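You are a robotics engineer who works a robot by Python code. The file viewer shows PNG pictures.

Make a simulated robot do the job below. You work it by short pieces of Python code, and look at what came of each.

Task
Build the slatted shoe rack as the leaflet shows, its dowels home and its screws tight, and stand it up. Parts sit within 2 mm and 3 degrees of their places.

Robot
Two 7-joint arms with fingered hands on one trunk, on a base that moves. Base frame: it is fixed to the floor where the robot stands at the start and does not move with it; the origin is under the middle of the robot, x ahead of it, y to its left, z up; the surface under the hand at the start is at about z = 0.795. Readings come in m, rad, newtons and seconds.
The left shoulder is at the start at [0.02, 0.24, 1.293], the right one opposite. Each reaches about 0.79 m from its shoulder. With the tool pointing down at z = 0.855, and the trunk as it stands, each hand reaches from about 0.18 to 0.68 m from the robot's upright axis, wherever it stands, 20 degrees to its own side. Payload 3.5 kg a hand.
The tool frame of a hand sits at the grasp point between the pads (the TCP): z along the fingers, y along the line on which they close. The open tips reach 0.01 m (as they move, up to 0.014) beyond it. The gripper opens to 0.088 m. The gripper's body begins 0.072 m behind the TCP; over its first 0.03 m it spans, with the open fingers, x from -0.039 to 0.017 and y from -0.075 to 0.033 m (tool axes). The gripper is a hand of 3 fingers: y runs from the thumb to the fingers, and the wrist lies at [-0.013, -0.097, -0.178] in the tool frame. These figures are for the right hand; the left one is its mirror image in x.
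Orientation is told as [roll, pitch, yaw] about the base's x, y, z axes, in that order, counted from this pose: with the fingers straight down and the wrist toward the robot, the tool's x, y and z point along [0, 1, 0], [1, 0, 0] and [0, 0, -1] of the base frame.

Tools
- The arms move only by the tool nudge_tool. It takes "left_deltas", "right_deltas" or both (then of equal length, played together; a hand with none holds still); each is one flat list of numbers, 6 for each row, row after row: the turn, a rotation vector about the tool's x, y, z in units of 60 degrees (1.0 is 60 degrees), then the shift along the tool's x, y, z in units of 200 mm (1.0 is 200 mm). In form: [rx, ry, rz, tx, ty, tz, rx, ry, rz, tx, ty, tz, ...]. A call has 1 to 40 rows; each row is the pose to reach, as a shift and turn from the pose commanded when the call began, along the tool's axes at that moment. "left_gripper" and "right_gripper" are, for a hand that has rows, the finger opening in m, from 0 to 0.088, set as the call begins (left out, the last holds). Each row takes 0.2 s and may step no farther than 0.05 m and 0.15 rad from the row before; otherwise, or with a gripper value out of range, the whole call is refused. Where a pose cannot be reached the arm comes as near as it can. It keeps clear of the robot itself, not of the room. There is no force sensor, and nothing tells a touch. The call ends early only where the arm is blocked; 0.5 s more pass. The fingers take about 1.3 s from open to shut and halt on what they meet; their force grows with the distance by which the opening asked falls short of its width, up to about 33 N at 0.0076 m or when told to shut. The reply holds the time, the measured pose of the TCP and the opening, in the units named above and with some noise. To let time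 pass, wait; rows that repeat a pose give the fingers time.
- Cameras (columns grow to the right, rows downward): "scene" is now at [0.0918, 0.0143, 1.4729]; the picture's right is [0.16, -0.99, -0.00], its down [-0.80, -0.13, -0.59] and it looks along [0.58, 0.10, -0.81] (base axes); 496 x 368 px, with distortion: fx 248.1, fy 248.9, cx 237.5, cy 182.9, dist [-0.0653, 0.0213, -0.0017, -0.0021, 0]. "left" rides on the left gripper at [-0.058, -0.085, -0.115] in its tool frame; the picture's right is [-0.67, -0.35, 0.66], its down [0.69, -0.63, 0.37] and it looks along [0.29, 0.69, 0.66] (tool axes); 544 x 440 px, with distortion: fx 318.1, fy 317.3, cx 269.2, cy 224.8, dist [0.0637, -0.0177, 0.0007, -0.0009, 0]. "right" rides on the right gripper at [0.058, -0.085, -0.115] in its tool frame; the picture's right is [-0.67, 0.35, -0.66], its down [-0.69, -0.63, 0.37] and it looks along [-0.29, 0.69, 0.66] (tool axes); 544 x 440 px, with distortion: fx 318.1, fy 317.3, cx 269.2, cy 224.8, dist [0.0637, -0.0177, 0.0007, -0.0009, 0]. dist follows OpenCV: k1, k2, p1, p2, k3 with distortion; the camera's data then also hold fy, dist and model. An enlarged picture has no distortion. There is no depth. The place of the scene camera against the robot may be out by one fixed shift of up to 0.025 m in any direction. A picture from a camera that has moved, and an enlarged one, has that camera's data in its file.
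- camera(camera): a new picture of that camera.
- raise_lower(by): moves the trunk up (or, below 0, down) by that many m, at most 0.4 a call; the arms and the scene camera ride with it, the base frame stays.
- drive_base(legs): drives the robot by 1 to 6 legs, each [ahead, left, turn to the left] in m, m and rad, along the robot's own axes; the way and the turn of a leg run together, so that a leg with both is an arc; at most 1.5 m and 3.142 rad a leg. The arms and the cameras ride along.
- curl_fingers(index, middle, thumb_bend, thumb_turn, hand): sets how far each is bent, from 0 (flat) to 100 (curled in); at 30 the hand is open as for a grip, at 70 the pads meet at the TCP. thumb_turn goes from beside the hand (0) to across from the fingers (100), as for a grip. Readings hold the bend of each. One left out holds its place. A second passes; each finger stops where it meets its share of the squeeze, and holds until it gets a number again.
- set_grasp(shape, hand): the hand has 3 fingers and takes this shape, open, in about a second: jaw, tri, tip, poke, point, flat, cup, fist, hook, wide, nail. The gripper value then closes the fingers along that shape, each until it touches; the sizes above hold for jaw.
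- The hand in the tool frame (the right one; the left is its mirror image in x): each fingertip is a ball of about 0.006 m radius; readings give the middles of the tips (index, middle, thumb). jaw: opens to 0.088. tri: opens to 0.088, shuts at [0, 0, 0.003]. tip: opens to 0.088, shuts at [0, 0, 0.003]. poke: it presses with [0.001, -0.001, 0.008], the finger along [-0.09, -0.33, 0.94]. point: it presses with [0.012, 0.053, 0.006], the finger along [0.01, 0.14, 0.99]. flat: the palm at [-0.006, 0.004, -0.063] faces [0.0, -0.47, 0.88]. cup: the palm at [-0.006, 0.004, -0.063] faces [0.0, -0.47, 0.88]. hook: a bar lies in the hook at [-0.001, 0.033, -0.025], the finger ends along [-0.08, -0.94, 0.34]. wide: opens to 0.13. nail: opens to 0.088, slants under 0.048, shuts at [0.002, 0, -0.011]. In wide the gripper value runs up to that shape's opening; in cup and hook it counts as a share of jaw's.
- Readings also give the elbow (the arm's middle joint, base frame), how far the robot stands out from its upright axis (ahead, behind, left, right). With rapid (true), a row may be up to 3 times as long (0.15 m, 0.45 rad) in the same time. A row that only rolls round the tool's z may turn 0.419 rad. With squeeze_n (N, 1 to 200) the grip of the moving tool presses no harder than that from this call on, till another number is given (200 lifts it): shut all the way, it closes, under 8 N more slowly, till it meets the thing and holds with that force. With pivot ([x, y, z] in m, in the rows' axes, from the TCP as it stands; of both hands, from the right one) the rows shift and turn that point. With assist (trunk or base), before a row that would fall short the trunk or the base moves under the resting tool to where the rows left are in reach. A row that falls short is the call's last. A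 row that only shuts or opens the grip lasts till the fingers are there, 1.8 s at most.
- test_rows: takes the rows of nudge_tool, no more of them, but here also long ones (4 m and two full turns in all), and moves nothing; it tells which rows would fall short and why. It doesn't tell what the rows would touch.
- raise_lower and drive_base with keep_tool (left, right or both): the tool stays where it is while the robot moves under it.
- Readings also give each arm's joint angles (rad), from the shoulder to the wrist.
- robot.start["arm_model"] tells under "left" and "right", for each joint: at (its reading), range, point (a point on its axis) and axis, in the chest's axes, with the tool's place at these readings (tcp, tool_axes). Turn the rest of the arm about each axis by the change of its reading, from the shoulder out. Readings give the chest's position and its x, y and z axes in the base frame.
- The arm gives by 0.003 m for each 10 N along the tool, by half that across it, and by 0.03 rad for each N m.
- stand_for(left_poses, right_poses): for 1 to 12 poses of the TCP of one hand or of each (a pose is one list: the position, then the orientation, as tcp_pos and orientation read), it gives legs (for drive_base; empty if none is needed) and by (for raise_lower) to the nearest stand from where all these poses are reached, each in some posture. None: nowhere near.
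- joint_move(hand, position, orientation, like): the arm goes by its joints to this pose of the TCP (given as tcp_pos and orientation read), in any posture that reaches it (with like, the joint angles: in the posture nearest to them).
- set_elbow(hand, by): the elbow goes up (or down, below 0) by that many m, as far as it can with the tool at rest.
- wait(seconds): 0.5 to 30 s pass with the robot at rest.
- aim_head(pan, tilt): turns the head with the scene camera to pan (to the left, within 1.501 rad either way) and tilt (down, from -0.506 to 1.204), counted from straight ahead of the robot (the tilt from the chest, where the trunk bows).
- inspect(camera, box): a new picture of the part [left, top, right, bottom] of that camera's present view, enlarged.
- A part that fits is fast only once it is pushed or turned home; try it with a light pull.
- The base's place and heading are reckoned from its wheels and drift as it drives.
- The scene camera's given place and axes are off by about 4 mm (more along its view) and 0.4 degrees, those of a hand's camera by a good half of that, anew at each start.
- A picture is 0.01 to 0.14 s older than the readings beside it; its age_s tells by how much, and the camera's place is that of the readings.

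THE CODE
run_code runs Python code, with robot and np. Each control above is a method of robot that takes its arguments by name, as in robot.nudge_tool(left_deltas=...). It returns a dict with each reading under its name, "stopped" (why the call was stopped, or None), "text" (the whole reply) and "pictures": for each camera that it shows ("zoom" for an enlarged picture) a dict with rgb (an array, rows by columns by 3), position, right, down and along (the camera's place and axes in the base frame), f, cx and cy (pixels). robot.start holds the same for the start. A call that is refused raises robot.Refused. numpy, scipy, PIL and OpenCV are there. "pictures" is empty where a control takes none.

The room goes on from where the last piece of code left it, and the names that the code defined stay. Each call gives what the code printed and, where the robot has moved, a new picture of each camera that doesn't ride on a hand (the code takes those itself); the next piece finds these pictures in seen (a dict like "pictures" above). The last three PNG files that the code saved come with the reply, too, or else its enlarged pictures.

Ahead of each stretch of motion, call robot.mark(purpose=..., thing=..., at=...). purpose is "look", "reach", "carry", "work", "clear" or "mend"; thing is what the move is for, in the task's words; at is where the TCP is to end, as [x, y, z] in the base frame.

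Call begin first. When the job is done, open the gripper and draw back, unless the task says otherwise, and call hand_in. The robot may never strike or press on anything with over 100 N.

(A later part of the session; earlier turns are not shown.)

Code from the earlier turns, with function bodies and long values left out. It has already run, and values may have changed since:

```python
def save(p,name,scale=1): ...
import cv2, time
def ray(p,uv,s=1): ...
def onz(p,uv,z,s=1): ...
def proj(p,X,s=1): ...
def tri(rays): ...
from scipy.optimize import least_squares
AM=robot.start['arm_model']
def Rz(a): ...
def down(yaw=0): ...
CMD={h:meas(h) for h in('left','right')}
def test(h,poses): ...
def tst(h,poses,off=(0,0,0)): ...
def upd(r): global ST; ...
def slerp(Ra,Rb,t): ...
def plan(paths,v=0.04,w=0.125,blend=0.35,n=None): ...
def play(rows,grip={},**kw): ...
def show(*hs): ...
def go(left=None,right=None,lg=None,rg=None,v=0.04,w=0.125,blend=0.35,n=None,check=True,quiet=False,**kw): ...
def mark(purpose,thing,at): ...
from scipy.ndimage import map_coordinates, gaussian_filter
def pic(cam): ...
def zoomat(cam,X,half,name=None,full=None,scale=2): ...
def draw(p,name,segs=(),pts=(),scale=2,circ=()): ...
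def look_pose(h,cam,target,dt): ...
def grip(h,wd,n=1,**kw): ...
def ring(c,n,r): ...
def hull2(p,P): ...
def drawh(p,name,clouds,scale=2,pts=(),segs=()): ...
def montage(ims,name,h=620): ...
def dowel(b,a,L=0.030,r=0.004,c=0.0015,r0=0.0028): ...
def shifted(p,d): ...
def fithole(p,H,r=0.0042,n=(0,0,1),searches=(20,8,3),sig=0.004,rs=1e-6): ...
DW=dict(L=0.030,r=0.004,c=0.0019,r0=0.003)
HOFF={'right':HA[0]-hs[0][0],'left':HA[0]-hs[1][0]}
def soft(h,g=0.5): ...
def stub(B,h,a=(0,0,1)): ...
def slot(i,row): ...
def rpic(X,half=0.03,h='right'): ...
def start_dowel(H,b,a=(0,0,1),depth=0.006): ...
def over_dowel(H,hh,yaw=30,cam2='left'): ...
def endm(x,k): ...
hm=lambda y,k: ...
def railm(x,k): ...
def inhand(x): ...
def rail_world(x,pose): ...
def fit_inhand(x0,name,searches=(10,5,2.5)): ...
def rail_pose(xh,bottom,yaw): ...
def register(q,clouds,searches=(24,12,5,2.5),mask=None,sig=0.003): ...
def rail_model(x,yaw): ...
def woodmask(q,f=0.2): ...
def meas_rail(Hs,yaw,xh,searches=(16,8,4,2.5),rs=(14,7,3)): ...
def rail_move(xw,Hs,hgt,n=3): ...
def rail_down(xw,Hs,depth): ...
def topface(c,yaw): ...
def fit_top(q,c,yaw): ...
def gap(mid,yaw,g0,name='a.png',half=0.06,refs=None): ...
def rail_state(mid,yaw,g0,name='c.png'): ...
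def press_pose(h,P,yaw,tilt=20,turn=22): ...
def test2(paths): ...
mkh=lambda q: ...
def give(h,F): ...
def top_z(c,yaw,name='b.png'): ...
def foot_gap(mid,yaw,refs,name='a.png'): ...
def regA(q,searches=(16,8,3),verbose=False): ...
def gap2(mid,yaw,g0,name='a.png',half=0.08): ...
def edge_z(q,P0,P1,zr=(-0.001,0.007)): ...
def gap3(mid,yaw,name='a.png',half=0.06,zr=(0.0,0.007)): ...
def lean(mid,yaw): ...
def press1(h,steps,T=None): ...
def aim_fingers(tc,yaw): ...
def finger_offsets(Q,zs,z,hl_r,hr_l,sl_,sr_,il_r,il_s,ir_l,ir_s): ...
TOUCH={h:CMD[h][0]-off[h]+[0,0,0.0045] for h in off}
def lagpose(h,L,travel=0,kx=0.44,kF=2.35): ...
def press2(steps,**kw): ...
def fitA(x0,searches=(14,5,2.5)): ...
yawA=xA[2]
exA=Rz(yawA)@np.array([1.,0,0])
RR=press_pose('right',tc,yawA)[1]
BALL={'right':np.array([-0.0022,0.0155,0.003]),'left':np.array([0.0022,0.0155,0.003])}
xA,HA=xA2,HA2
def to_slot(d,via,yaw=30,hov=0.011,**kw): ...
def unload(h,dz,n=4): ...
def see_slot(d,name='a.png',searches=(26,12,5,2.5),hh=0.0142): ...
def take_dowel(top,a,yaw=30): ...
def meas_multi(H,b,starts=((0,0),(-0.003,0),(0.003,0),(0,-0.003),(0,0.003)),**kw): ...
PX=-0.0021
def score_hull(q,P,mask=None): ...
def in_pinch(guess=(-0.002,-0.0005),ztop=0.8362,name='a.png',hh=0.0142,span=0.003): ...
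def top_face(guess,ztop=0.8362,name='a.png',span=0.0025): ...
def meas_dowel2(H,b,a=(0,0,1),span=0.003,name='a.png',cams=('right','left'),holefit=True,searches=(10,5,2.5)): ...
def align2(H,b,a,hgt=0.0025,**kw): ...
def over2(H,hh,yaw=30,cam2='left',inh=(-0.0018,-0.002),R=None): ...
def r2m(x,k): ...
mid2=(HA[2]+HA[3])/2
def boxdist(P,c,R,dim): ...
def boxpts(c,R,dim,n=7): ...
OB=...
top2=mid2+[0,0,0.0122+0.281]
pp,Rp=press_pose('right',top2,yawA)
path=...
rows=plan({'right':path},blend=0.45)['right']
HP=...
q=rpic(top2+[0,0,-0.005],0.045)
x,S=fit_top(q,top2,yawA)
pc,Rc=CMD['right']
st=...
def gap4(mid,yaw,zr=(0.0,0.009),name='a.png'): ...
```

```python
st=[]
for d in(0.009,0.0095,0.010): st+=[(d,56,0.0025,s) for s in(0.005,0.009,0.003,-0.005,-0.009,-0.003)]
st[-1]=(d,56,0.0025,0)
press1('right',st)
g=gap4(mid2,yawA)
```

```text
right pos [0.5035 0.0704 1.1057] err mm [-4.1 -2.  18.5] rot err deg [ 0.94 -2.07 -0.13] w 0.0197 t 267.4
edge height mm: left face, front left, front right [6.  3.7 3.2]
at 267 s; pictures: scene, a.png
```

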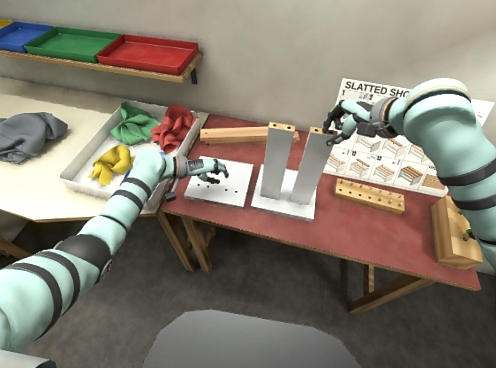

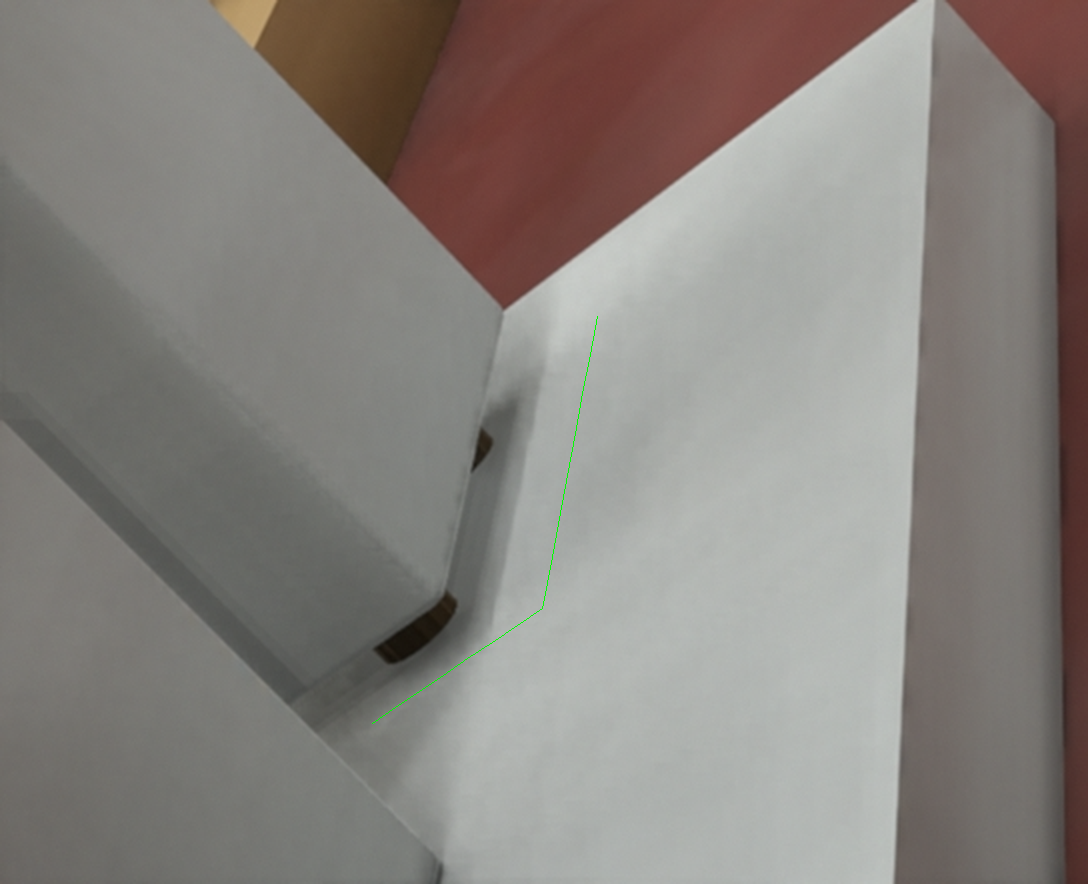

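```python
def rock(d0,dd,n,amp=0.009,dx=0.0028,y0=0.0):
    st=[]
    for i in range(n): st+=[(d0+dd*i,56,dx,y0+s*amp) for s in(0.55,1,0.33,-0.55,-1,-0.33)]
    st[-1]=(st[-1][0],56,dx,y0); press1('right',st)
rock(0.0105,0.0004,6,amp=0.010)
g=gap4(mid2,yawA); zoomat('scene',top2+[0,0,-0.005],0.06,'b.png')
```

```text
right pos [0.5028 0.0725 1.1009] err mm [-5.1  0.1 16.2] rot err deg [ 0.89 -1.91 -0.01] w 0.0229 t 275.1
edge height mm: left face, front left, front right [4.  8.5 3.4]
at 275 s; pictures: scene, a.png, b.png
```

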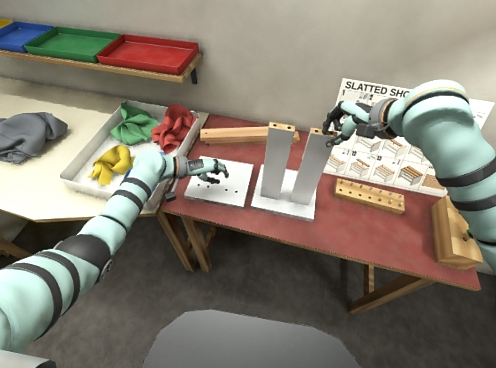

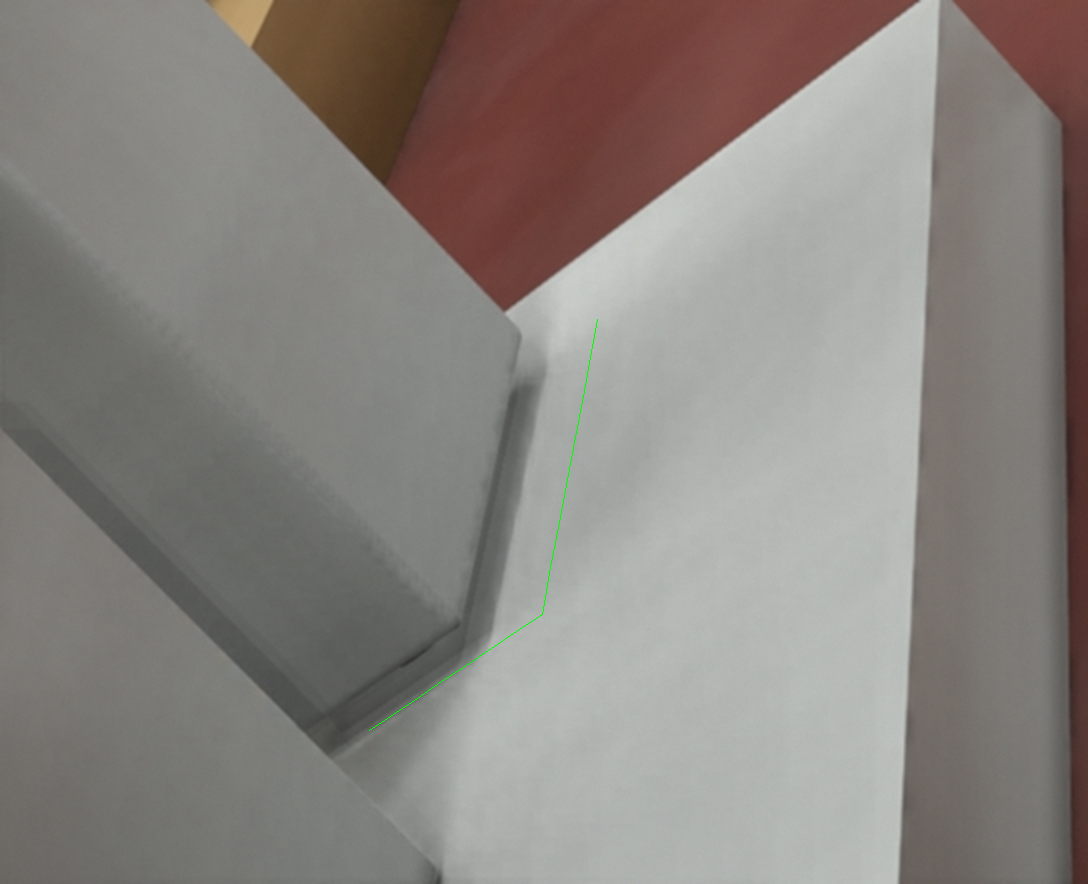

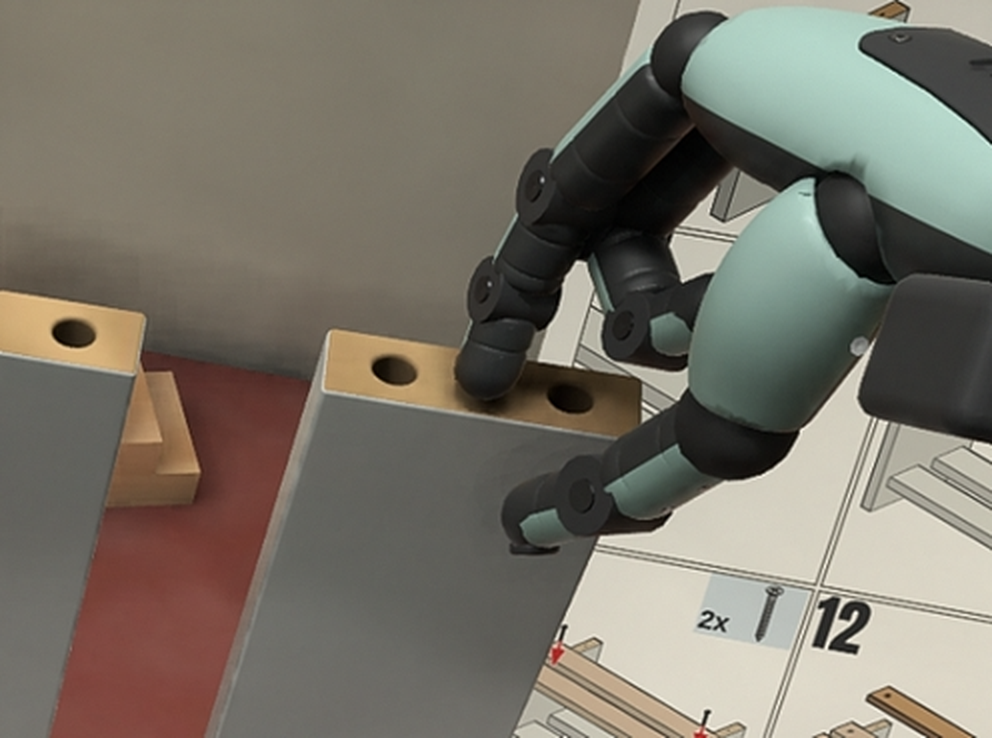

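```python
rock(0.0142,0.0003,6,amp=0.010,dx=0.003)
def gap4(mid,yaw,zr=(0.0,0.006),name='a.png',sh=(-0.005,0,0)):
    q,S=regA(shifted(zoomat('left',mid+[-0.012,0.005,0.004],0.05),np.array(sh)),searches=(24,10,3)); R=Rz(yaw); P=lambda x,y:mid+R@np.array([x,y,0])
    g=[edge_z(q,P(-0.006,0.029),P(0.001,0.029),zr),edge_z(q,P(-0.009,0.025),P(-0.009,0.008),zr),edge_z(q,P(-0.009,-0.008),P(-0.009,-0.025),zr)]
    print('edge height mm: left face, front left, front right',np.round(np.array(g)*1000,1))
    draw(q,name,[(P(0.009,0.029),P(-0.009,0.029)),(P(-0.009,0.029),P(-0.009,-0.029))]+S)
    return g
g=gap4(mid2,yawA)
```

```text
right pos [0.5052 0.0732 1.0997] err mm [-2.9  0.8 18.2] rot err deg [ 0.89 -1.91 -0.01] w 0.0221 t 282.8
edge height mm: left face, front left, front right [1.6 0.7 0.7]
at 283 s; pictures: scene, a.png
```

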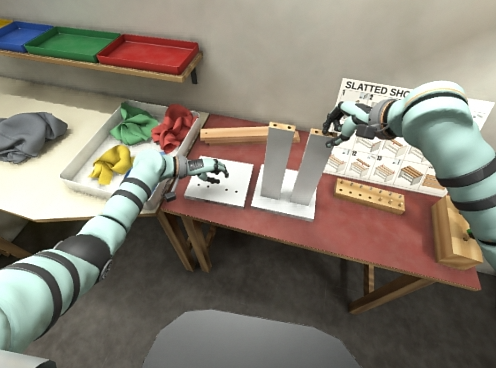

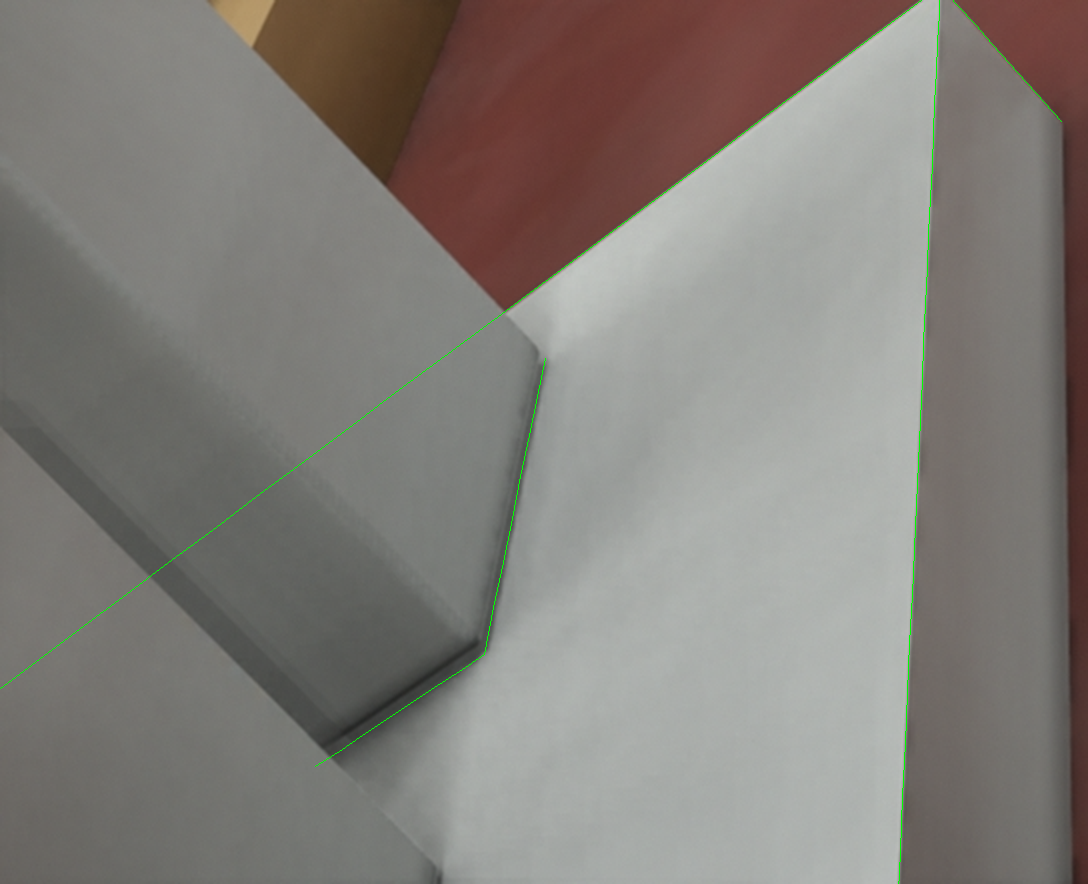

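```python
rock(0.016,0.0002,5,amp=0.007,dx=0.003)
g=gap4(mid2,yawA)
```

```text
right pos [0.5057 0.0733 1.0993] err mm [-2.4  0.9 18.9] rot err deg [ 0.91 -1.96 -0.13] w 0.021 t 289.3
edge height mm: left face, front left, front right [1.  0.2 0.3]
at 289 s; pictures: scene, a.png
```

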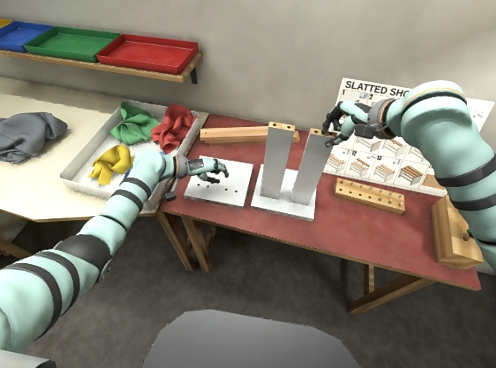

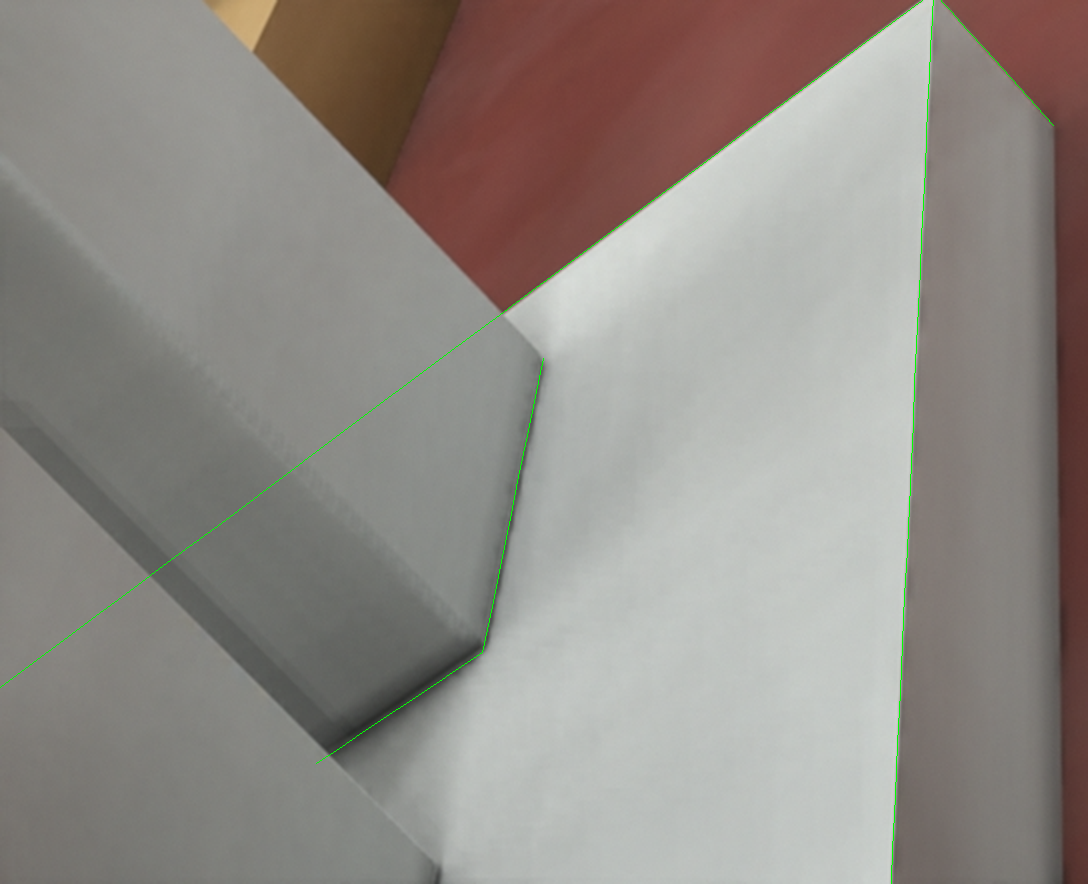

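```python
rock(0.0168,0.0,2,amp=0.005,dx=0.003)
g=gap4(mid2,yawA); zoomat('left',mid2+[-0.008,0.02,0.002],0.02,'b.png')
for i in(4,5,6):
    for yaw in(30,20):
        gq=np.r_[slot(i,0)[:2],0.834]; print(i,yaw,tst('right',[(gq+[0,0,0.1],down(yaw)),(gq,down(yaw))]))
```

```text
right pos [0.5038 0.0721 1.0989] err mm [-4.3 -0.3 18.5] rot err deg [ 0.91 -1.96 -0.01] w 0.0223 t 292.1
edge height mm: left face, front left, front right [1.  0.2 0.2]
4 30 every row is in reach
4 20 every row is in reach
5 30 every row is in reach
5 20 every row is in reach
6 30 every row is in reach
6 20 every row is in reach
at 292 s; pictures: scene, a.png, b.png
```

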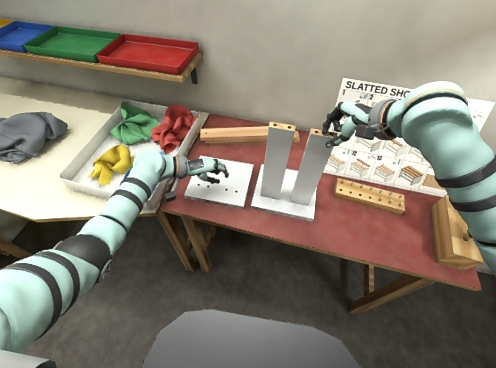

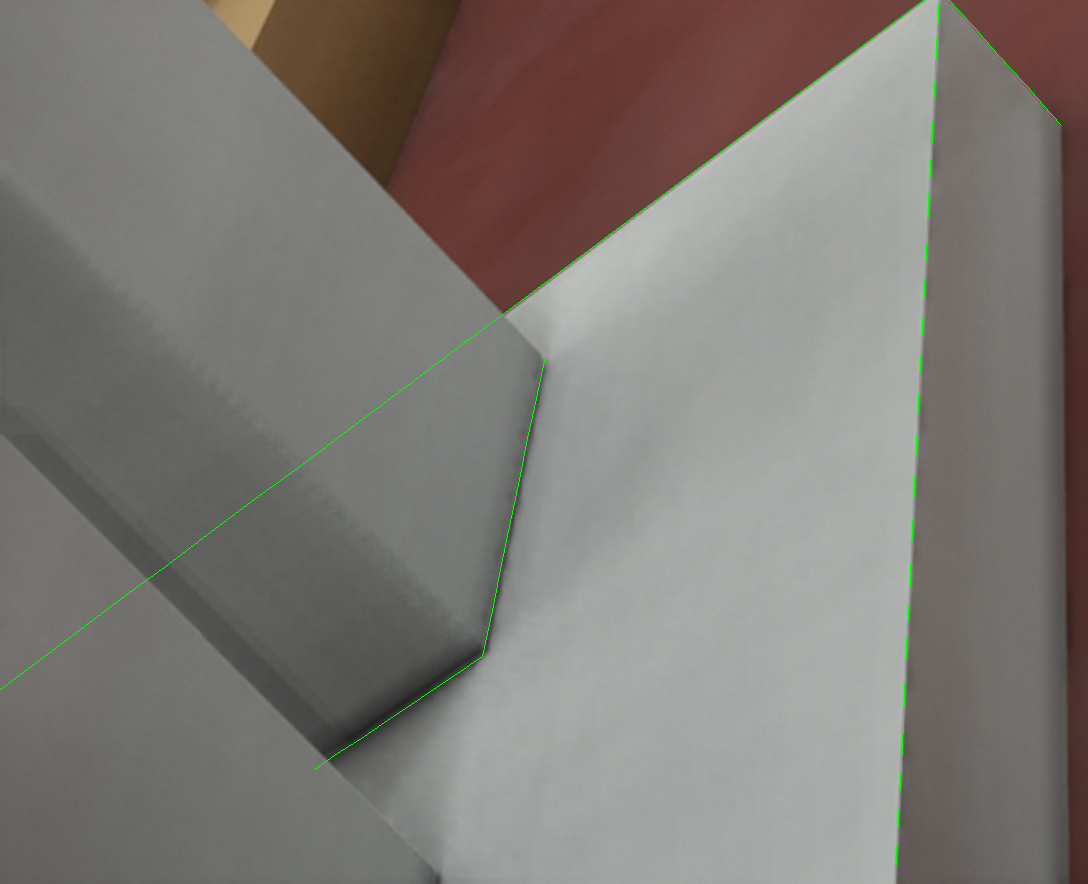

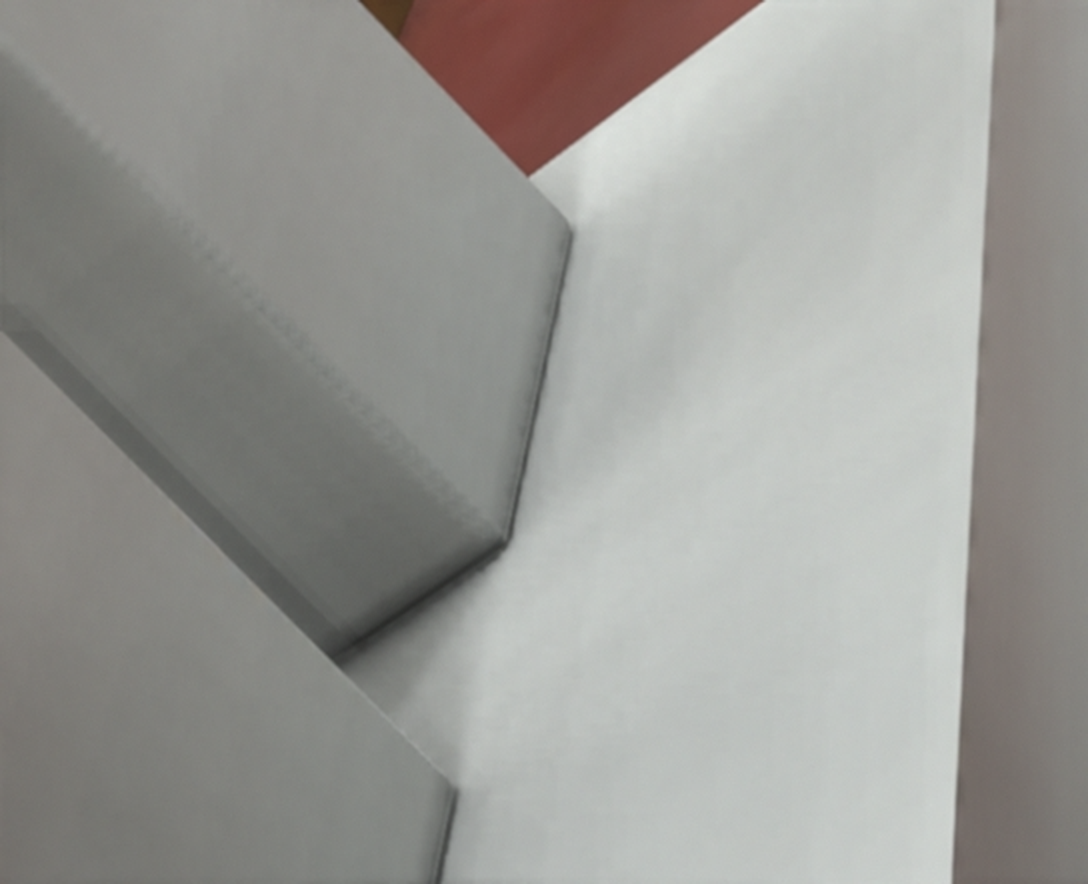

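```python
HT=[h+[0,0,0.2812] for h in HA]
for yaw in(30,45,15):
    print(yaw,[tst('right',[(h+[0,0,0.06],down(yaw)),(h+[0,0,0.015],down(yaw))])[:60] for h in(HT[0],HT[3])])
pl,Rl=look_pose('left',[0.42,0.41,1.2],[0.526,0.12,1.105],[-0.127,0.706,0.823]); print(pl,tst('left',[(pl,Rl)]))
print(AM['right']['range'])
```

```text
30 ['every row is in reach', 'every row is in reach']
45 ['every row is in reach', 'every row is in reach']
15 ['every row is in reach', 'every row is in reach']
yaw,pitch [-62.931  -32.1533]
[0.5322 0.3178 1.1479] every row is in reach
[[-1.15192, 2.96706], [-0.40143, 2.56563], [-2.56563, 2.56563], [0.03491, 2.51327], [-2.86234, 2.86234], [-2.86234, 2.86234], [-3.00197, 3.00197]]
at 292 s; pictures: scene
```

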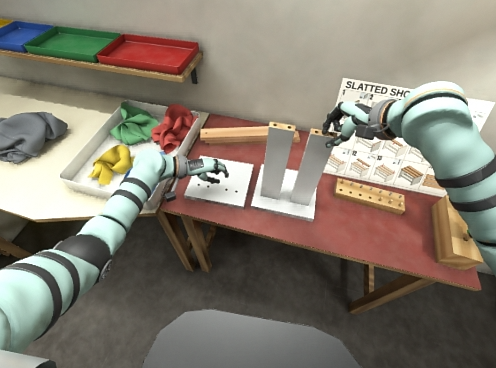

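```python
ps=pic('scene'); pl_=pic('left')
X,e=tri([ray(ps,(343.6,77.6)),ray(pl_,(232/1.5,203/1.5))]); print(X,e)
draw(ps,'a.png',pts=[X,[0.667,0.014,0.795],[0.63,-0.39,0.795]]); draw(pl_,'b.png',pts=[X,[0.667,0.014,0.795]],scale=1.5)
```

```text
[ 0.8165 -0.0049  1.0636] [0.000218820867109019, 0.00021882086710906955]
at 292 s; pictures: a.png, b.png
```

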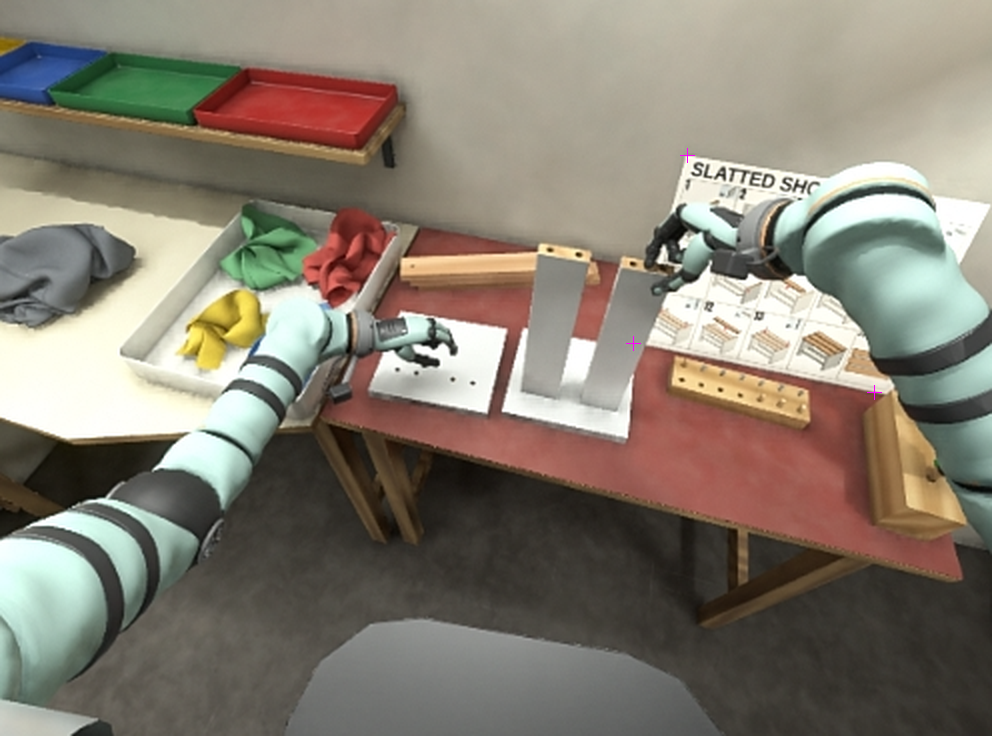

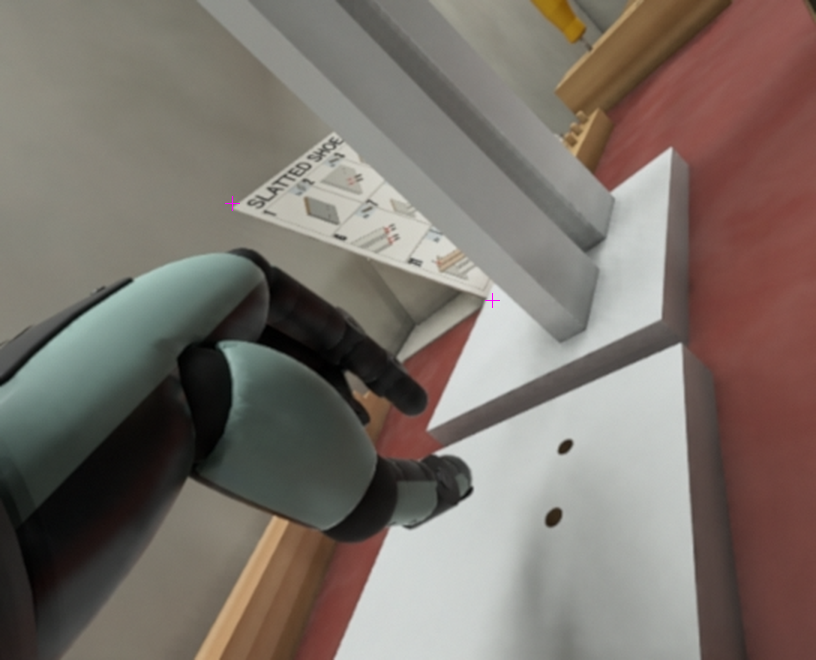

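```python
T=TOUCH['right']; R=CMD['right'][1]
mark('clear','rail',T+[0,0,0.01])
rowsR=[(T+[0,0,-d]+give('right',F)+exA*dx,R) for d,F,dx in[(0.015,43,0.0022),(0.014,29,0.0012),(0.013,15,0.0003),(0.012,0,-0.0005),(0.005,0,-0.0005),(-0.006,0,-0.0005)]]
play({'right':rowsR})
d=slot(0,1)+[-0.0015,0,0]; Rg=down(30); g=np.r_[d[:2],0.8340]-Rg@np.array([PX,-0.0007,0])
mark('reach','dowel',g)
pc,Rc=CMD['right']; plc,Rlc=CMD['left']
go(right=[(pc+[0.01,-0.07,0.015],slerp(R,Rg,0.2)),(g+[0,0.0,0.12],Rg),(g+[0,0,0.010],Rg)],left=[(pl,Rl)],blend=0.45); soft('right',0.4)
top,tl=top_face((PX,-0.0007),span=0.004)
xA2,HA2,_=fitA(xA); print(xA,xA2)
```

```text
left pos [0.5315 0.3175 1.1489] err mm [-0.7 -0.3  1. ] rot err deg [-0.04 -0.02 -0.09] w 0.0197 t 296.8
right pos [ 0.6141 -0.0543  0.8447] err mm [0.5 1.5 0.7] rot err deg [ 0.19  0.24 -0.26] w 0.0214 t 296.8
score 0.98 top in tool mm [-3.72 -2.31  8.07]
0/0:n18 -0.2 0/1:n24 +0.1 0/2:n24 +0.0 0/3:n7 -0.2
[ 0.5621  0.1182 -4.5871] [ 0.5624  0.1184 -4.6522]
at 297 s; pictures: scene, a.png, b.png
```

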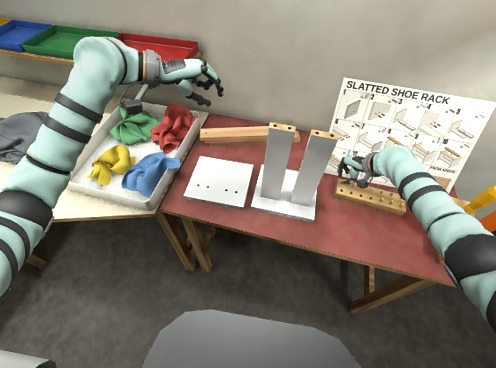

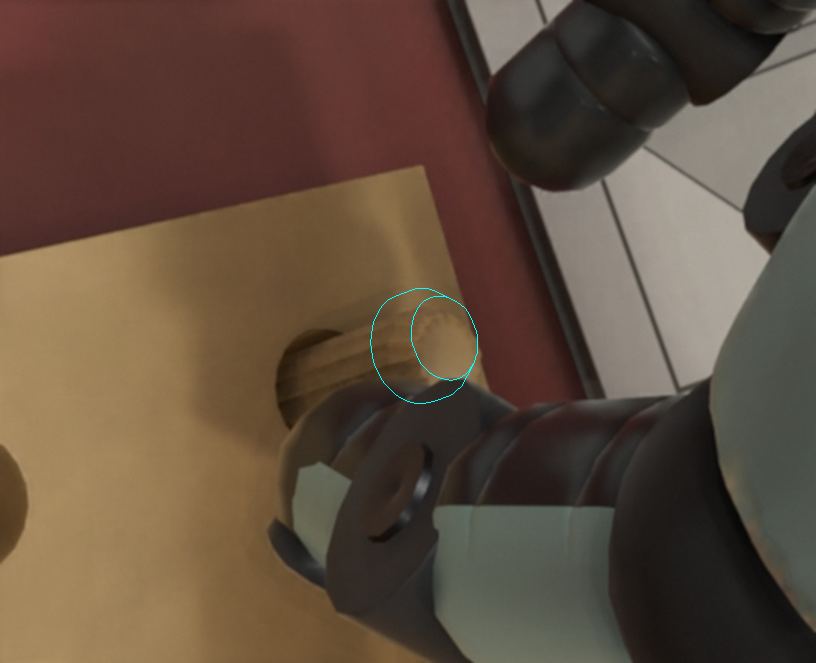

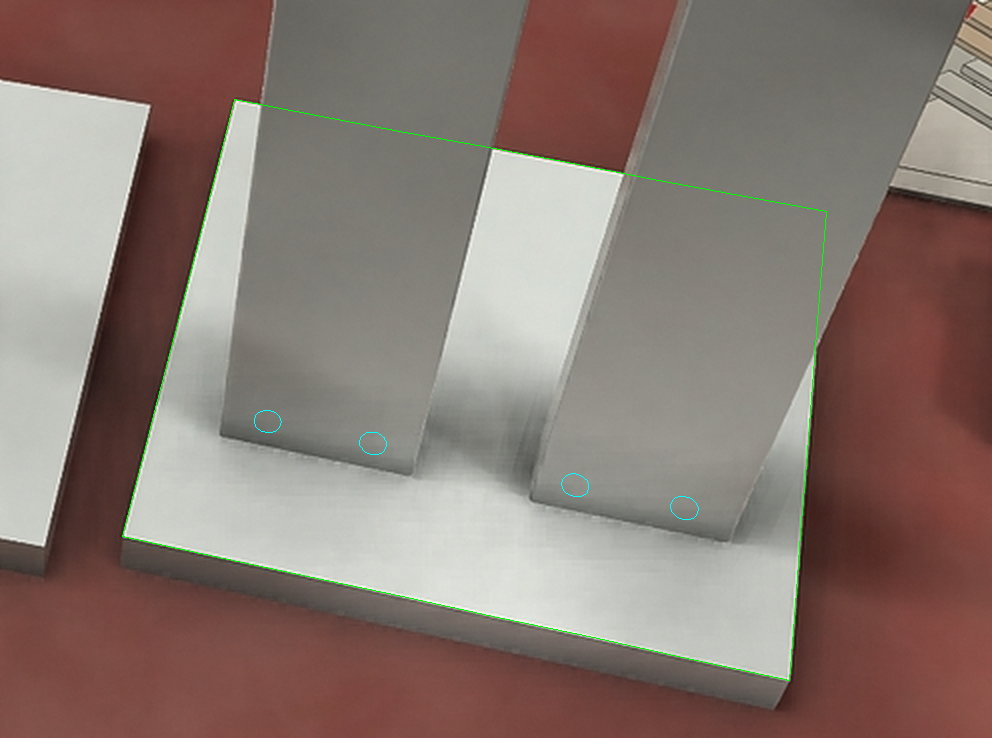

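```python
xA,HA=xA2,HA2; HT=[h+[0,0,0.2812] for h in HA]
def top_face(guess,ztop=0.8362,name='a.png',span=0.0025):
    pc,Rc=CMD['right']; t0=pc+Rc@np.array([guess[0],guess[1],0]); t0[2]=ztop
    q=rpic(t0+[0,0,-0.006],0.03)
    m=lambda x,k:[stub(t0+[x[0],x[1],-0.0142],0.0142),ring(t0+[x[0],x[1],0],[0,0,1],0.003)]
    img=gaussian_filter(q['rgb'].astype(float),(0.8,0.8,0)); G=np.sqrt(np.sqrt((np.gradient(img,axis=0)**2+np.gradient(img,axis=1)**2).sum(2)))
    sm=lambda U:map_coordinates(G,[U[:,1],U[:,0]],order=1).mean()
    U0=proj(q,ring(t0,[0,0,1],0.003)); V0=np.vstack([proj(q,ring(t0,[0,0,1],r)) for r in(0.0023,0.0015)])
    Hh=hull2(q,stub(t0-[0,0,0.006],0.006)); c0=proj(q,t0)[0]; ax=proj(q,t0+[0,0,0.001])[0]-c0; ax/=np.linalg.norm(ax)
    Hd=np.vstack([np.linspace(Hh[i],Hh[(i+1)%len(Hh)],max(2,int(np.linalg.norm(Hh[i]-Hh[(i+1)%len(Hh)])/2))) for i in range(len(Hh))]); Hd=Hd[(Hd-c0)@ax>-32]
    J=np.array([proj(q,t0+e)[0]-c0 for e in([0.001,0,0],[0,0.001,0])])/0.001
    best=[]
    for sx in np.arange(-span,span+1e-9,0.00015):
        for sy in np.arange(-span,span+1e-9,0.00015):
            o=np.array([sx,sy])@J; best.append((sm(U0+o)-1.5*sm(V0+o)+0.7*sm(Hd+o),sx,sy))
    s,sx,sy=max(best); top=t0+[sx,sy,0]; tl=Rc.T@(top-pc); print('score',round(s,2),'top in tool mm',np.round(tl*1000,2))
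    drawh(q,name,m([sx,sy],0),scale=1.5); return top,tl
top,tl=top_face((-0.004,-0.003),span=0.003,name='b.png')
def descend(tl,z=0.8340):
    pc,Rc=CMD['right']; p=pc+Rc@np.array([tl[0]-PX,tl[1]+0.0007,0]); p[2]=z
    go(right=[(p,Rc)],v=0.008,quiet=True); show('right')
descend(np.array([-0.004,-0.0028]))
top,tl=top_face((PX,-0.0007))
```

```text
score 1.74 top in tool mm [-3.65 -2.43  8.07]
right pos [ 0.6126 -0.057   0.8331] err mm [-0.3  0.9 -0.9] rot err deg [ 0.11  0.15 -0.16] w 0.0214 t 298.1
score 3.13 top in tool mm [-2.56 -0.39 -2.2 ]
at 298 s; pictures: scene, b.png, a.png
```

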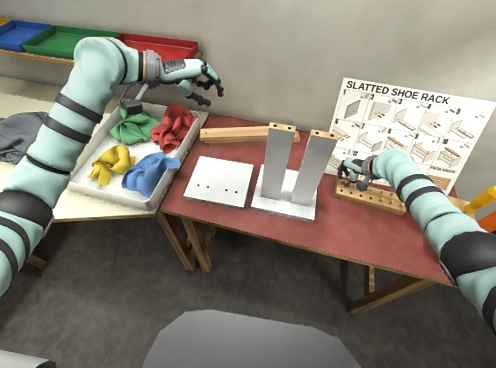

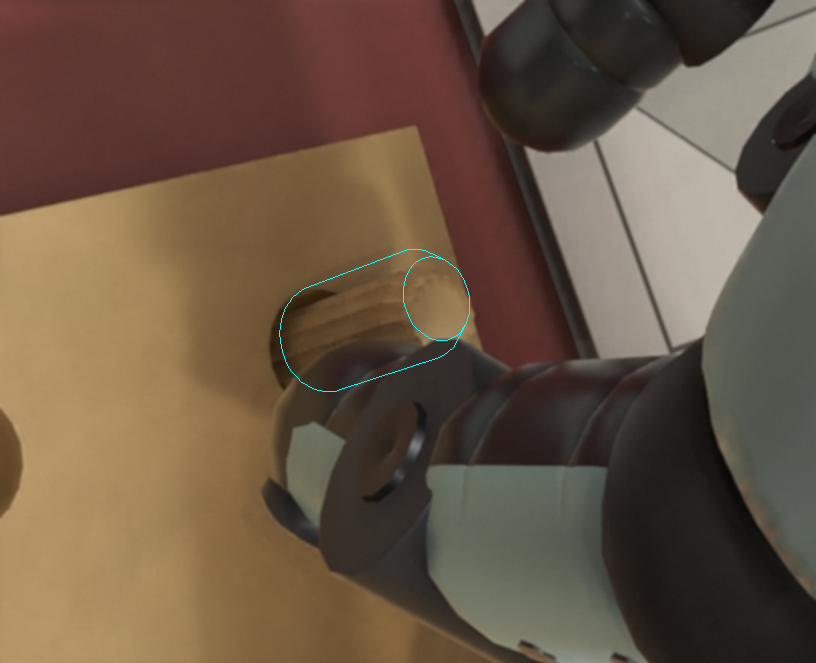

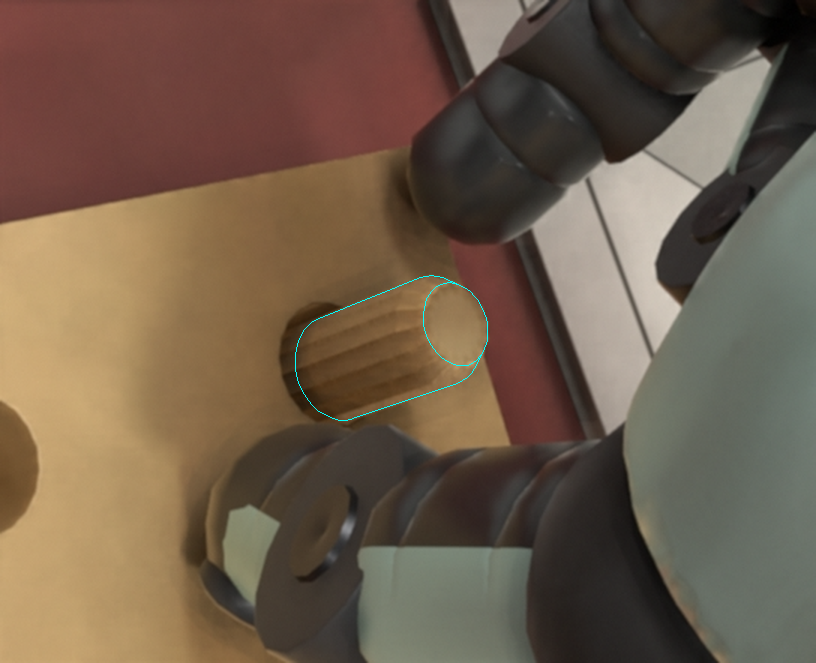

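```python
grip('right',0.0,n=2,squeeze_n=7); save(rpic(CMD['right'][0]+[0,0,-0.004]),'a.png',1.5)
qs=zoomat('scene',(HT[0]+HT[3])/2,0.105); ql=zoomat('left',(HT[0]+HT[3])/2,0.07)
tops=[]
for mid in((HT[0]+HT[1])/2,(HT[2]+HT[3])/2):
    x,S=fit_top(qs,mid,xA[2]); print(np.round((x[:3]-mid)*1000,1),x[3]); tops.append(x)
HS=[fithole(qs,H,searches=(12,6,3))[0] for H in HT]; print(np.round((np.array(HS)-HT)*1000,1))
drawh(qs,'b.png',[ring(H,[0,0,1],0.004) for H in HS]); drawh(ql,'c.png',[ring(H,[0,0,1],0.004) for H in HS])
```

```text
right pos [ 0.6127 -0.0571  0.8331] err mm [-0.2  0.8 -0.9] rot err deg [ 0.11  0.15 -0.16] w 0.0019 t 299.7
[[0.0021, 0.0058, 0.0046], [-0.0072, -0.0029, -0.0441], [0.0, -0.0091, 0.0017]] [67.0, 96.0, 67.0, 100.0]
0/0:n24 +0.0 0/1:n24 +0.1 0/2:n24 +0.3 0/3:n24 -0.3 0/4:n24 -0.0 0/5:n24 -0.7
[-4.6  0.8  3.8] -0.07270783429677743
Traceback (most recent call last):
  File "code153", line 5, in <module>
    x,S=fit_top(qs,mid,xA[2]); print(np.round((x[:3]-mid)*1000,1),x[3]); tops.append(x)
        ~~~~~~~^^^^^^^^^^^^^^
  File "code67", line 3, in fit_top
    x=edgefit([q],m,np.r_[c,0],[.003,.003,.001,1],searches=(16,8,3)); return x,m(x,0)
  File "code13", line 61, in edgefit
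    s=least_squares(f,x,loss='cauchy',f_scale=max(0.5,se/6),x_scale=prior); x=s.x
  File "code13", line 59, in f
    a,b=M[k][j]; out.append(((proj(pics[k],a+(b-a)*T[:,None])-U)*Nn).sum(1))
        ~~~~^^^
IndexError: list index out of range
at 301 s; pictures: scene, a.png
```

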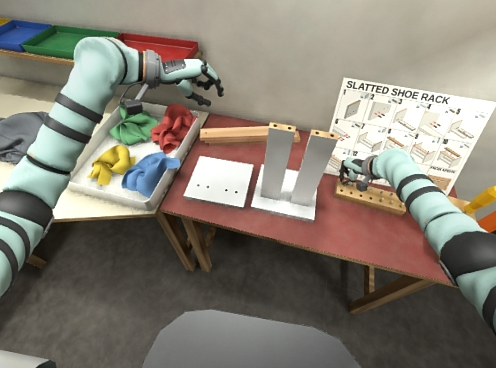

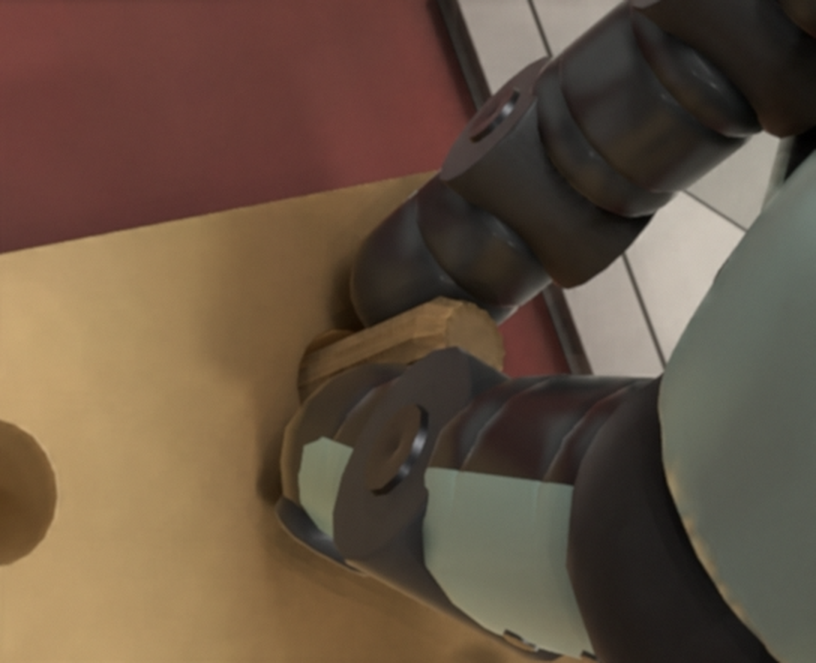

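```python
def dark_c(q,X,rad=0.007):
    uv=proj(q,X)[0]; rp=rad*q['f']/((X-q['position'])@q['along']); img=q['rgb'].astype(float).mean(2)
    yy,xx=np.mgrid[:img.shape[0],:img.shape[1]]; w=(xx-uv[0])**2+(yy-uv[1])**2<rp**2
    lo=np.percentile(img[w],2); hi=np.percentile(img[w],60); m=(img<(lo+hi)/2)&w
    n,lab,st_,cen=cv2.connectedComponentsWithStats(m.astype(np.uint8)); 
    i=1+np.argmax([st_[j,4]/(1+(np.linalg.norm(cen[j]-uv)/rp*2)**2) for j in range(1,n)]); return cen[i]
drawh(qs,'b.png',[ring(H,[0,0,1],0.004) for H in HT]); drawh(ql,'c.png',[ring(H,[0,0,1],0.004) for H in HT])
for H in HT:
    us=dark_c(qs,H); print(np.round((onz(qs,us,H[2])-H)*1000,1))
```

```text
[0.2 0.9 0. ]
[0.1 0.4 0. ]
[-0.1  0.1  0. ]
[ 0.  -0.3  0. ]
at 301 s; pictures: b.png, c.png
```

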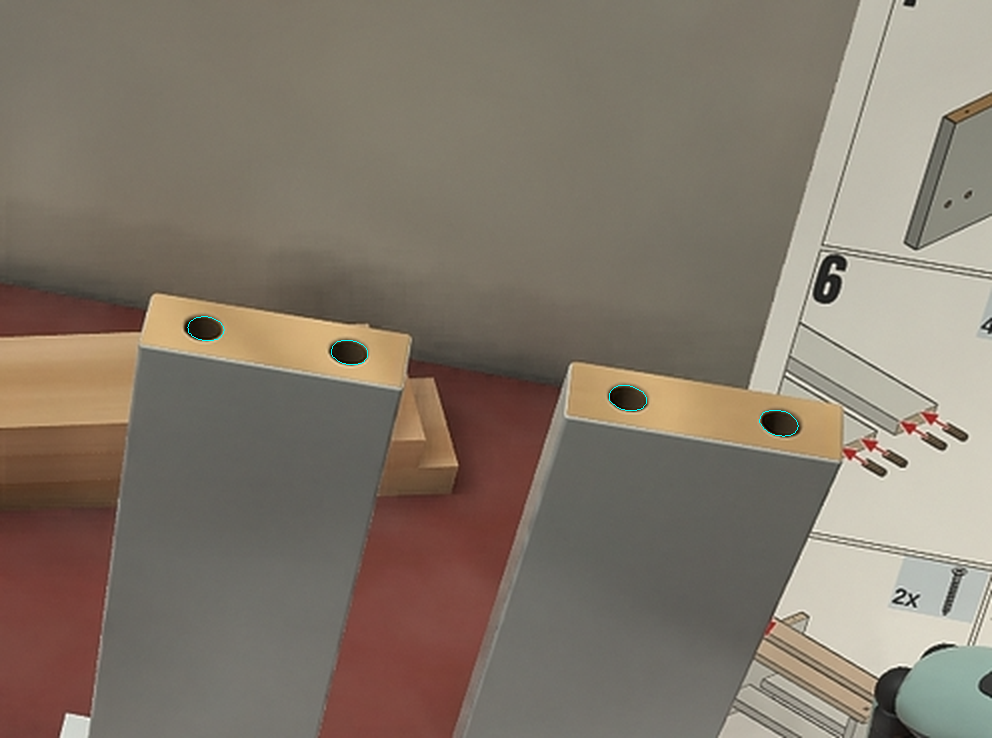

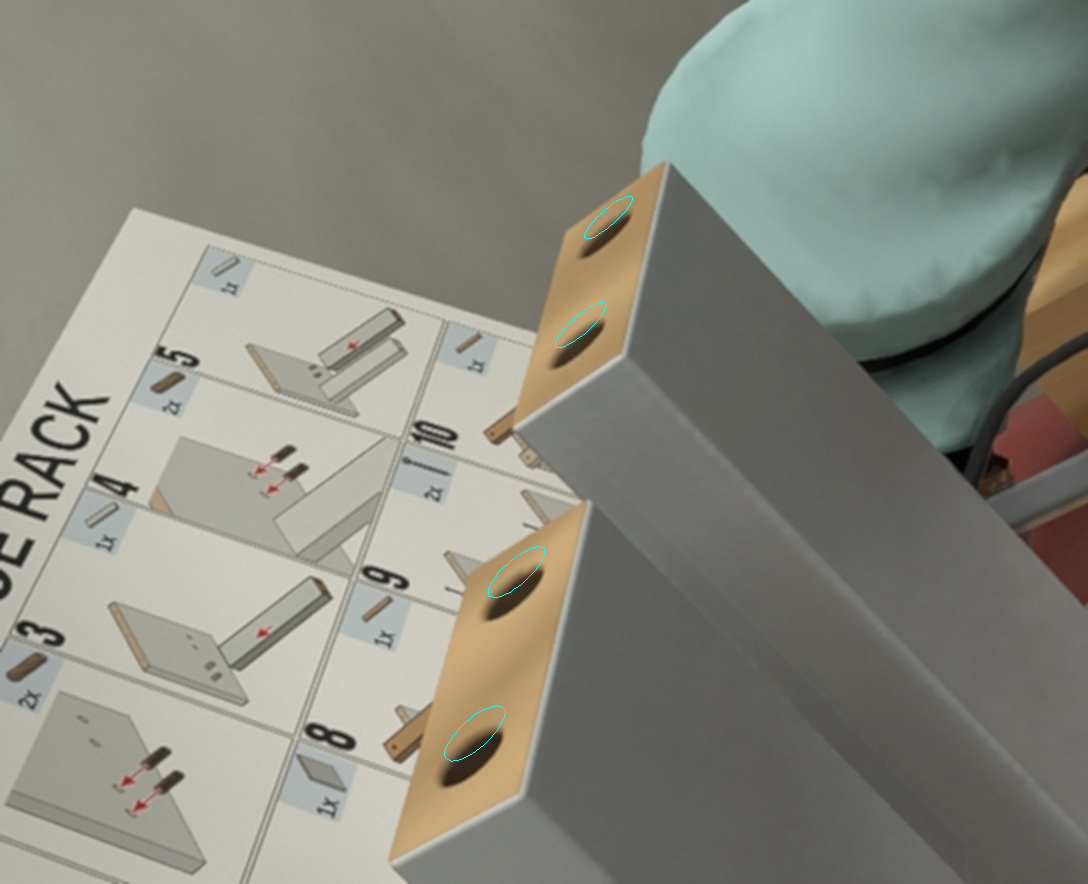

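```python
def reg_holes(q,Hs):
    U=np.array([dark_c(q,H,0.0065) for H in Hs])
    s=least_squares(lambda d:np.r_[(proj(shifted(q,d),np.array(Hs))-U).ravel(),d/0.003],np.zeros(3),x_scale=0.001); print('shift mm',np.round(s.x*1000,2),'res px',np.round(s.fun[:-3],1)); return s.x
HOFF['left']=reg_holes(ql,HT)
def carry_top(H,inh=(-0.002,-0.002),yaw=30,clear=0.008):
    pc,Rc=CMD['right']; R=down(yaw); tgt=H+[0,0,0.0278+clear]-R@np.array([inh[0],inh[1],0])+RT
    mark('carry','dowel',tgt)
    rows=[(pc+[0,0,z],Rc) for z in(0.002,0.006,0.012,0.02)]
    keep=CMD['right']; CMD['right']=rows[-1]
    path=[(pc+[0,0,0.07],Rc),(np.array([0.545,min(-0.02,H[1]-0.1),1.165]),R),(tgt+[0,-0.015,0.028],R),(tgt,R)]
    rows+=plan({'right':path},blend=0.45)['right']; CMD['right']=keep
    t=test('right',rows[:40])
    if 'fall short' in t: print(t); raise RuntimeError
    play({'right':rows}); show('right'); soft('right',0.3)
    return H+[0,0,clear]
RT=np.zeros(3); H=HT[0]
b=carry_top(H,inh=(-0.0025,-0.002))
HOFF['right']=np.zeros(3)
Z=[shifted(zoomat(c,H+[0,0,0.012],0.03),HOFF[c]) for c in('right','left')]
montage([drawh(q,None,[dowel(b,[0,0,1],**DW),ring(H,[0,0,1],0.004)],scale=1.5) for q in Z],'a.png',h=660)
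```

```text
shift mm [-1.37 -1.78  1.39] res px [ 0.1 -0.1  0.   0.  -0.3 -0.   0.1  0.1]
right pos [0.5288 0.1849 1.1262] err mm [-3.  -1.6 -2.3] rot err deg [-0.06 -0.23  0.08] w 0.0011 t 306.0
at 306 s; pictures: scene, a.png
```

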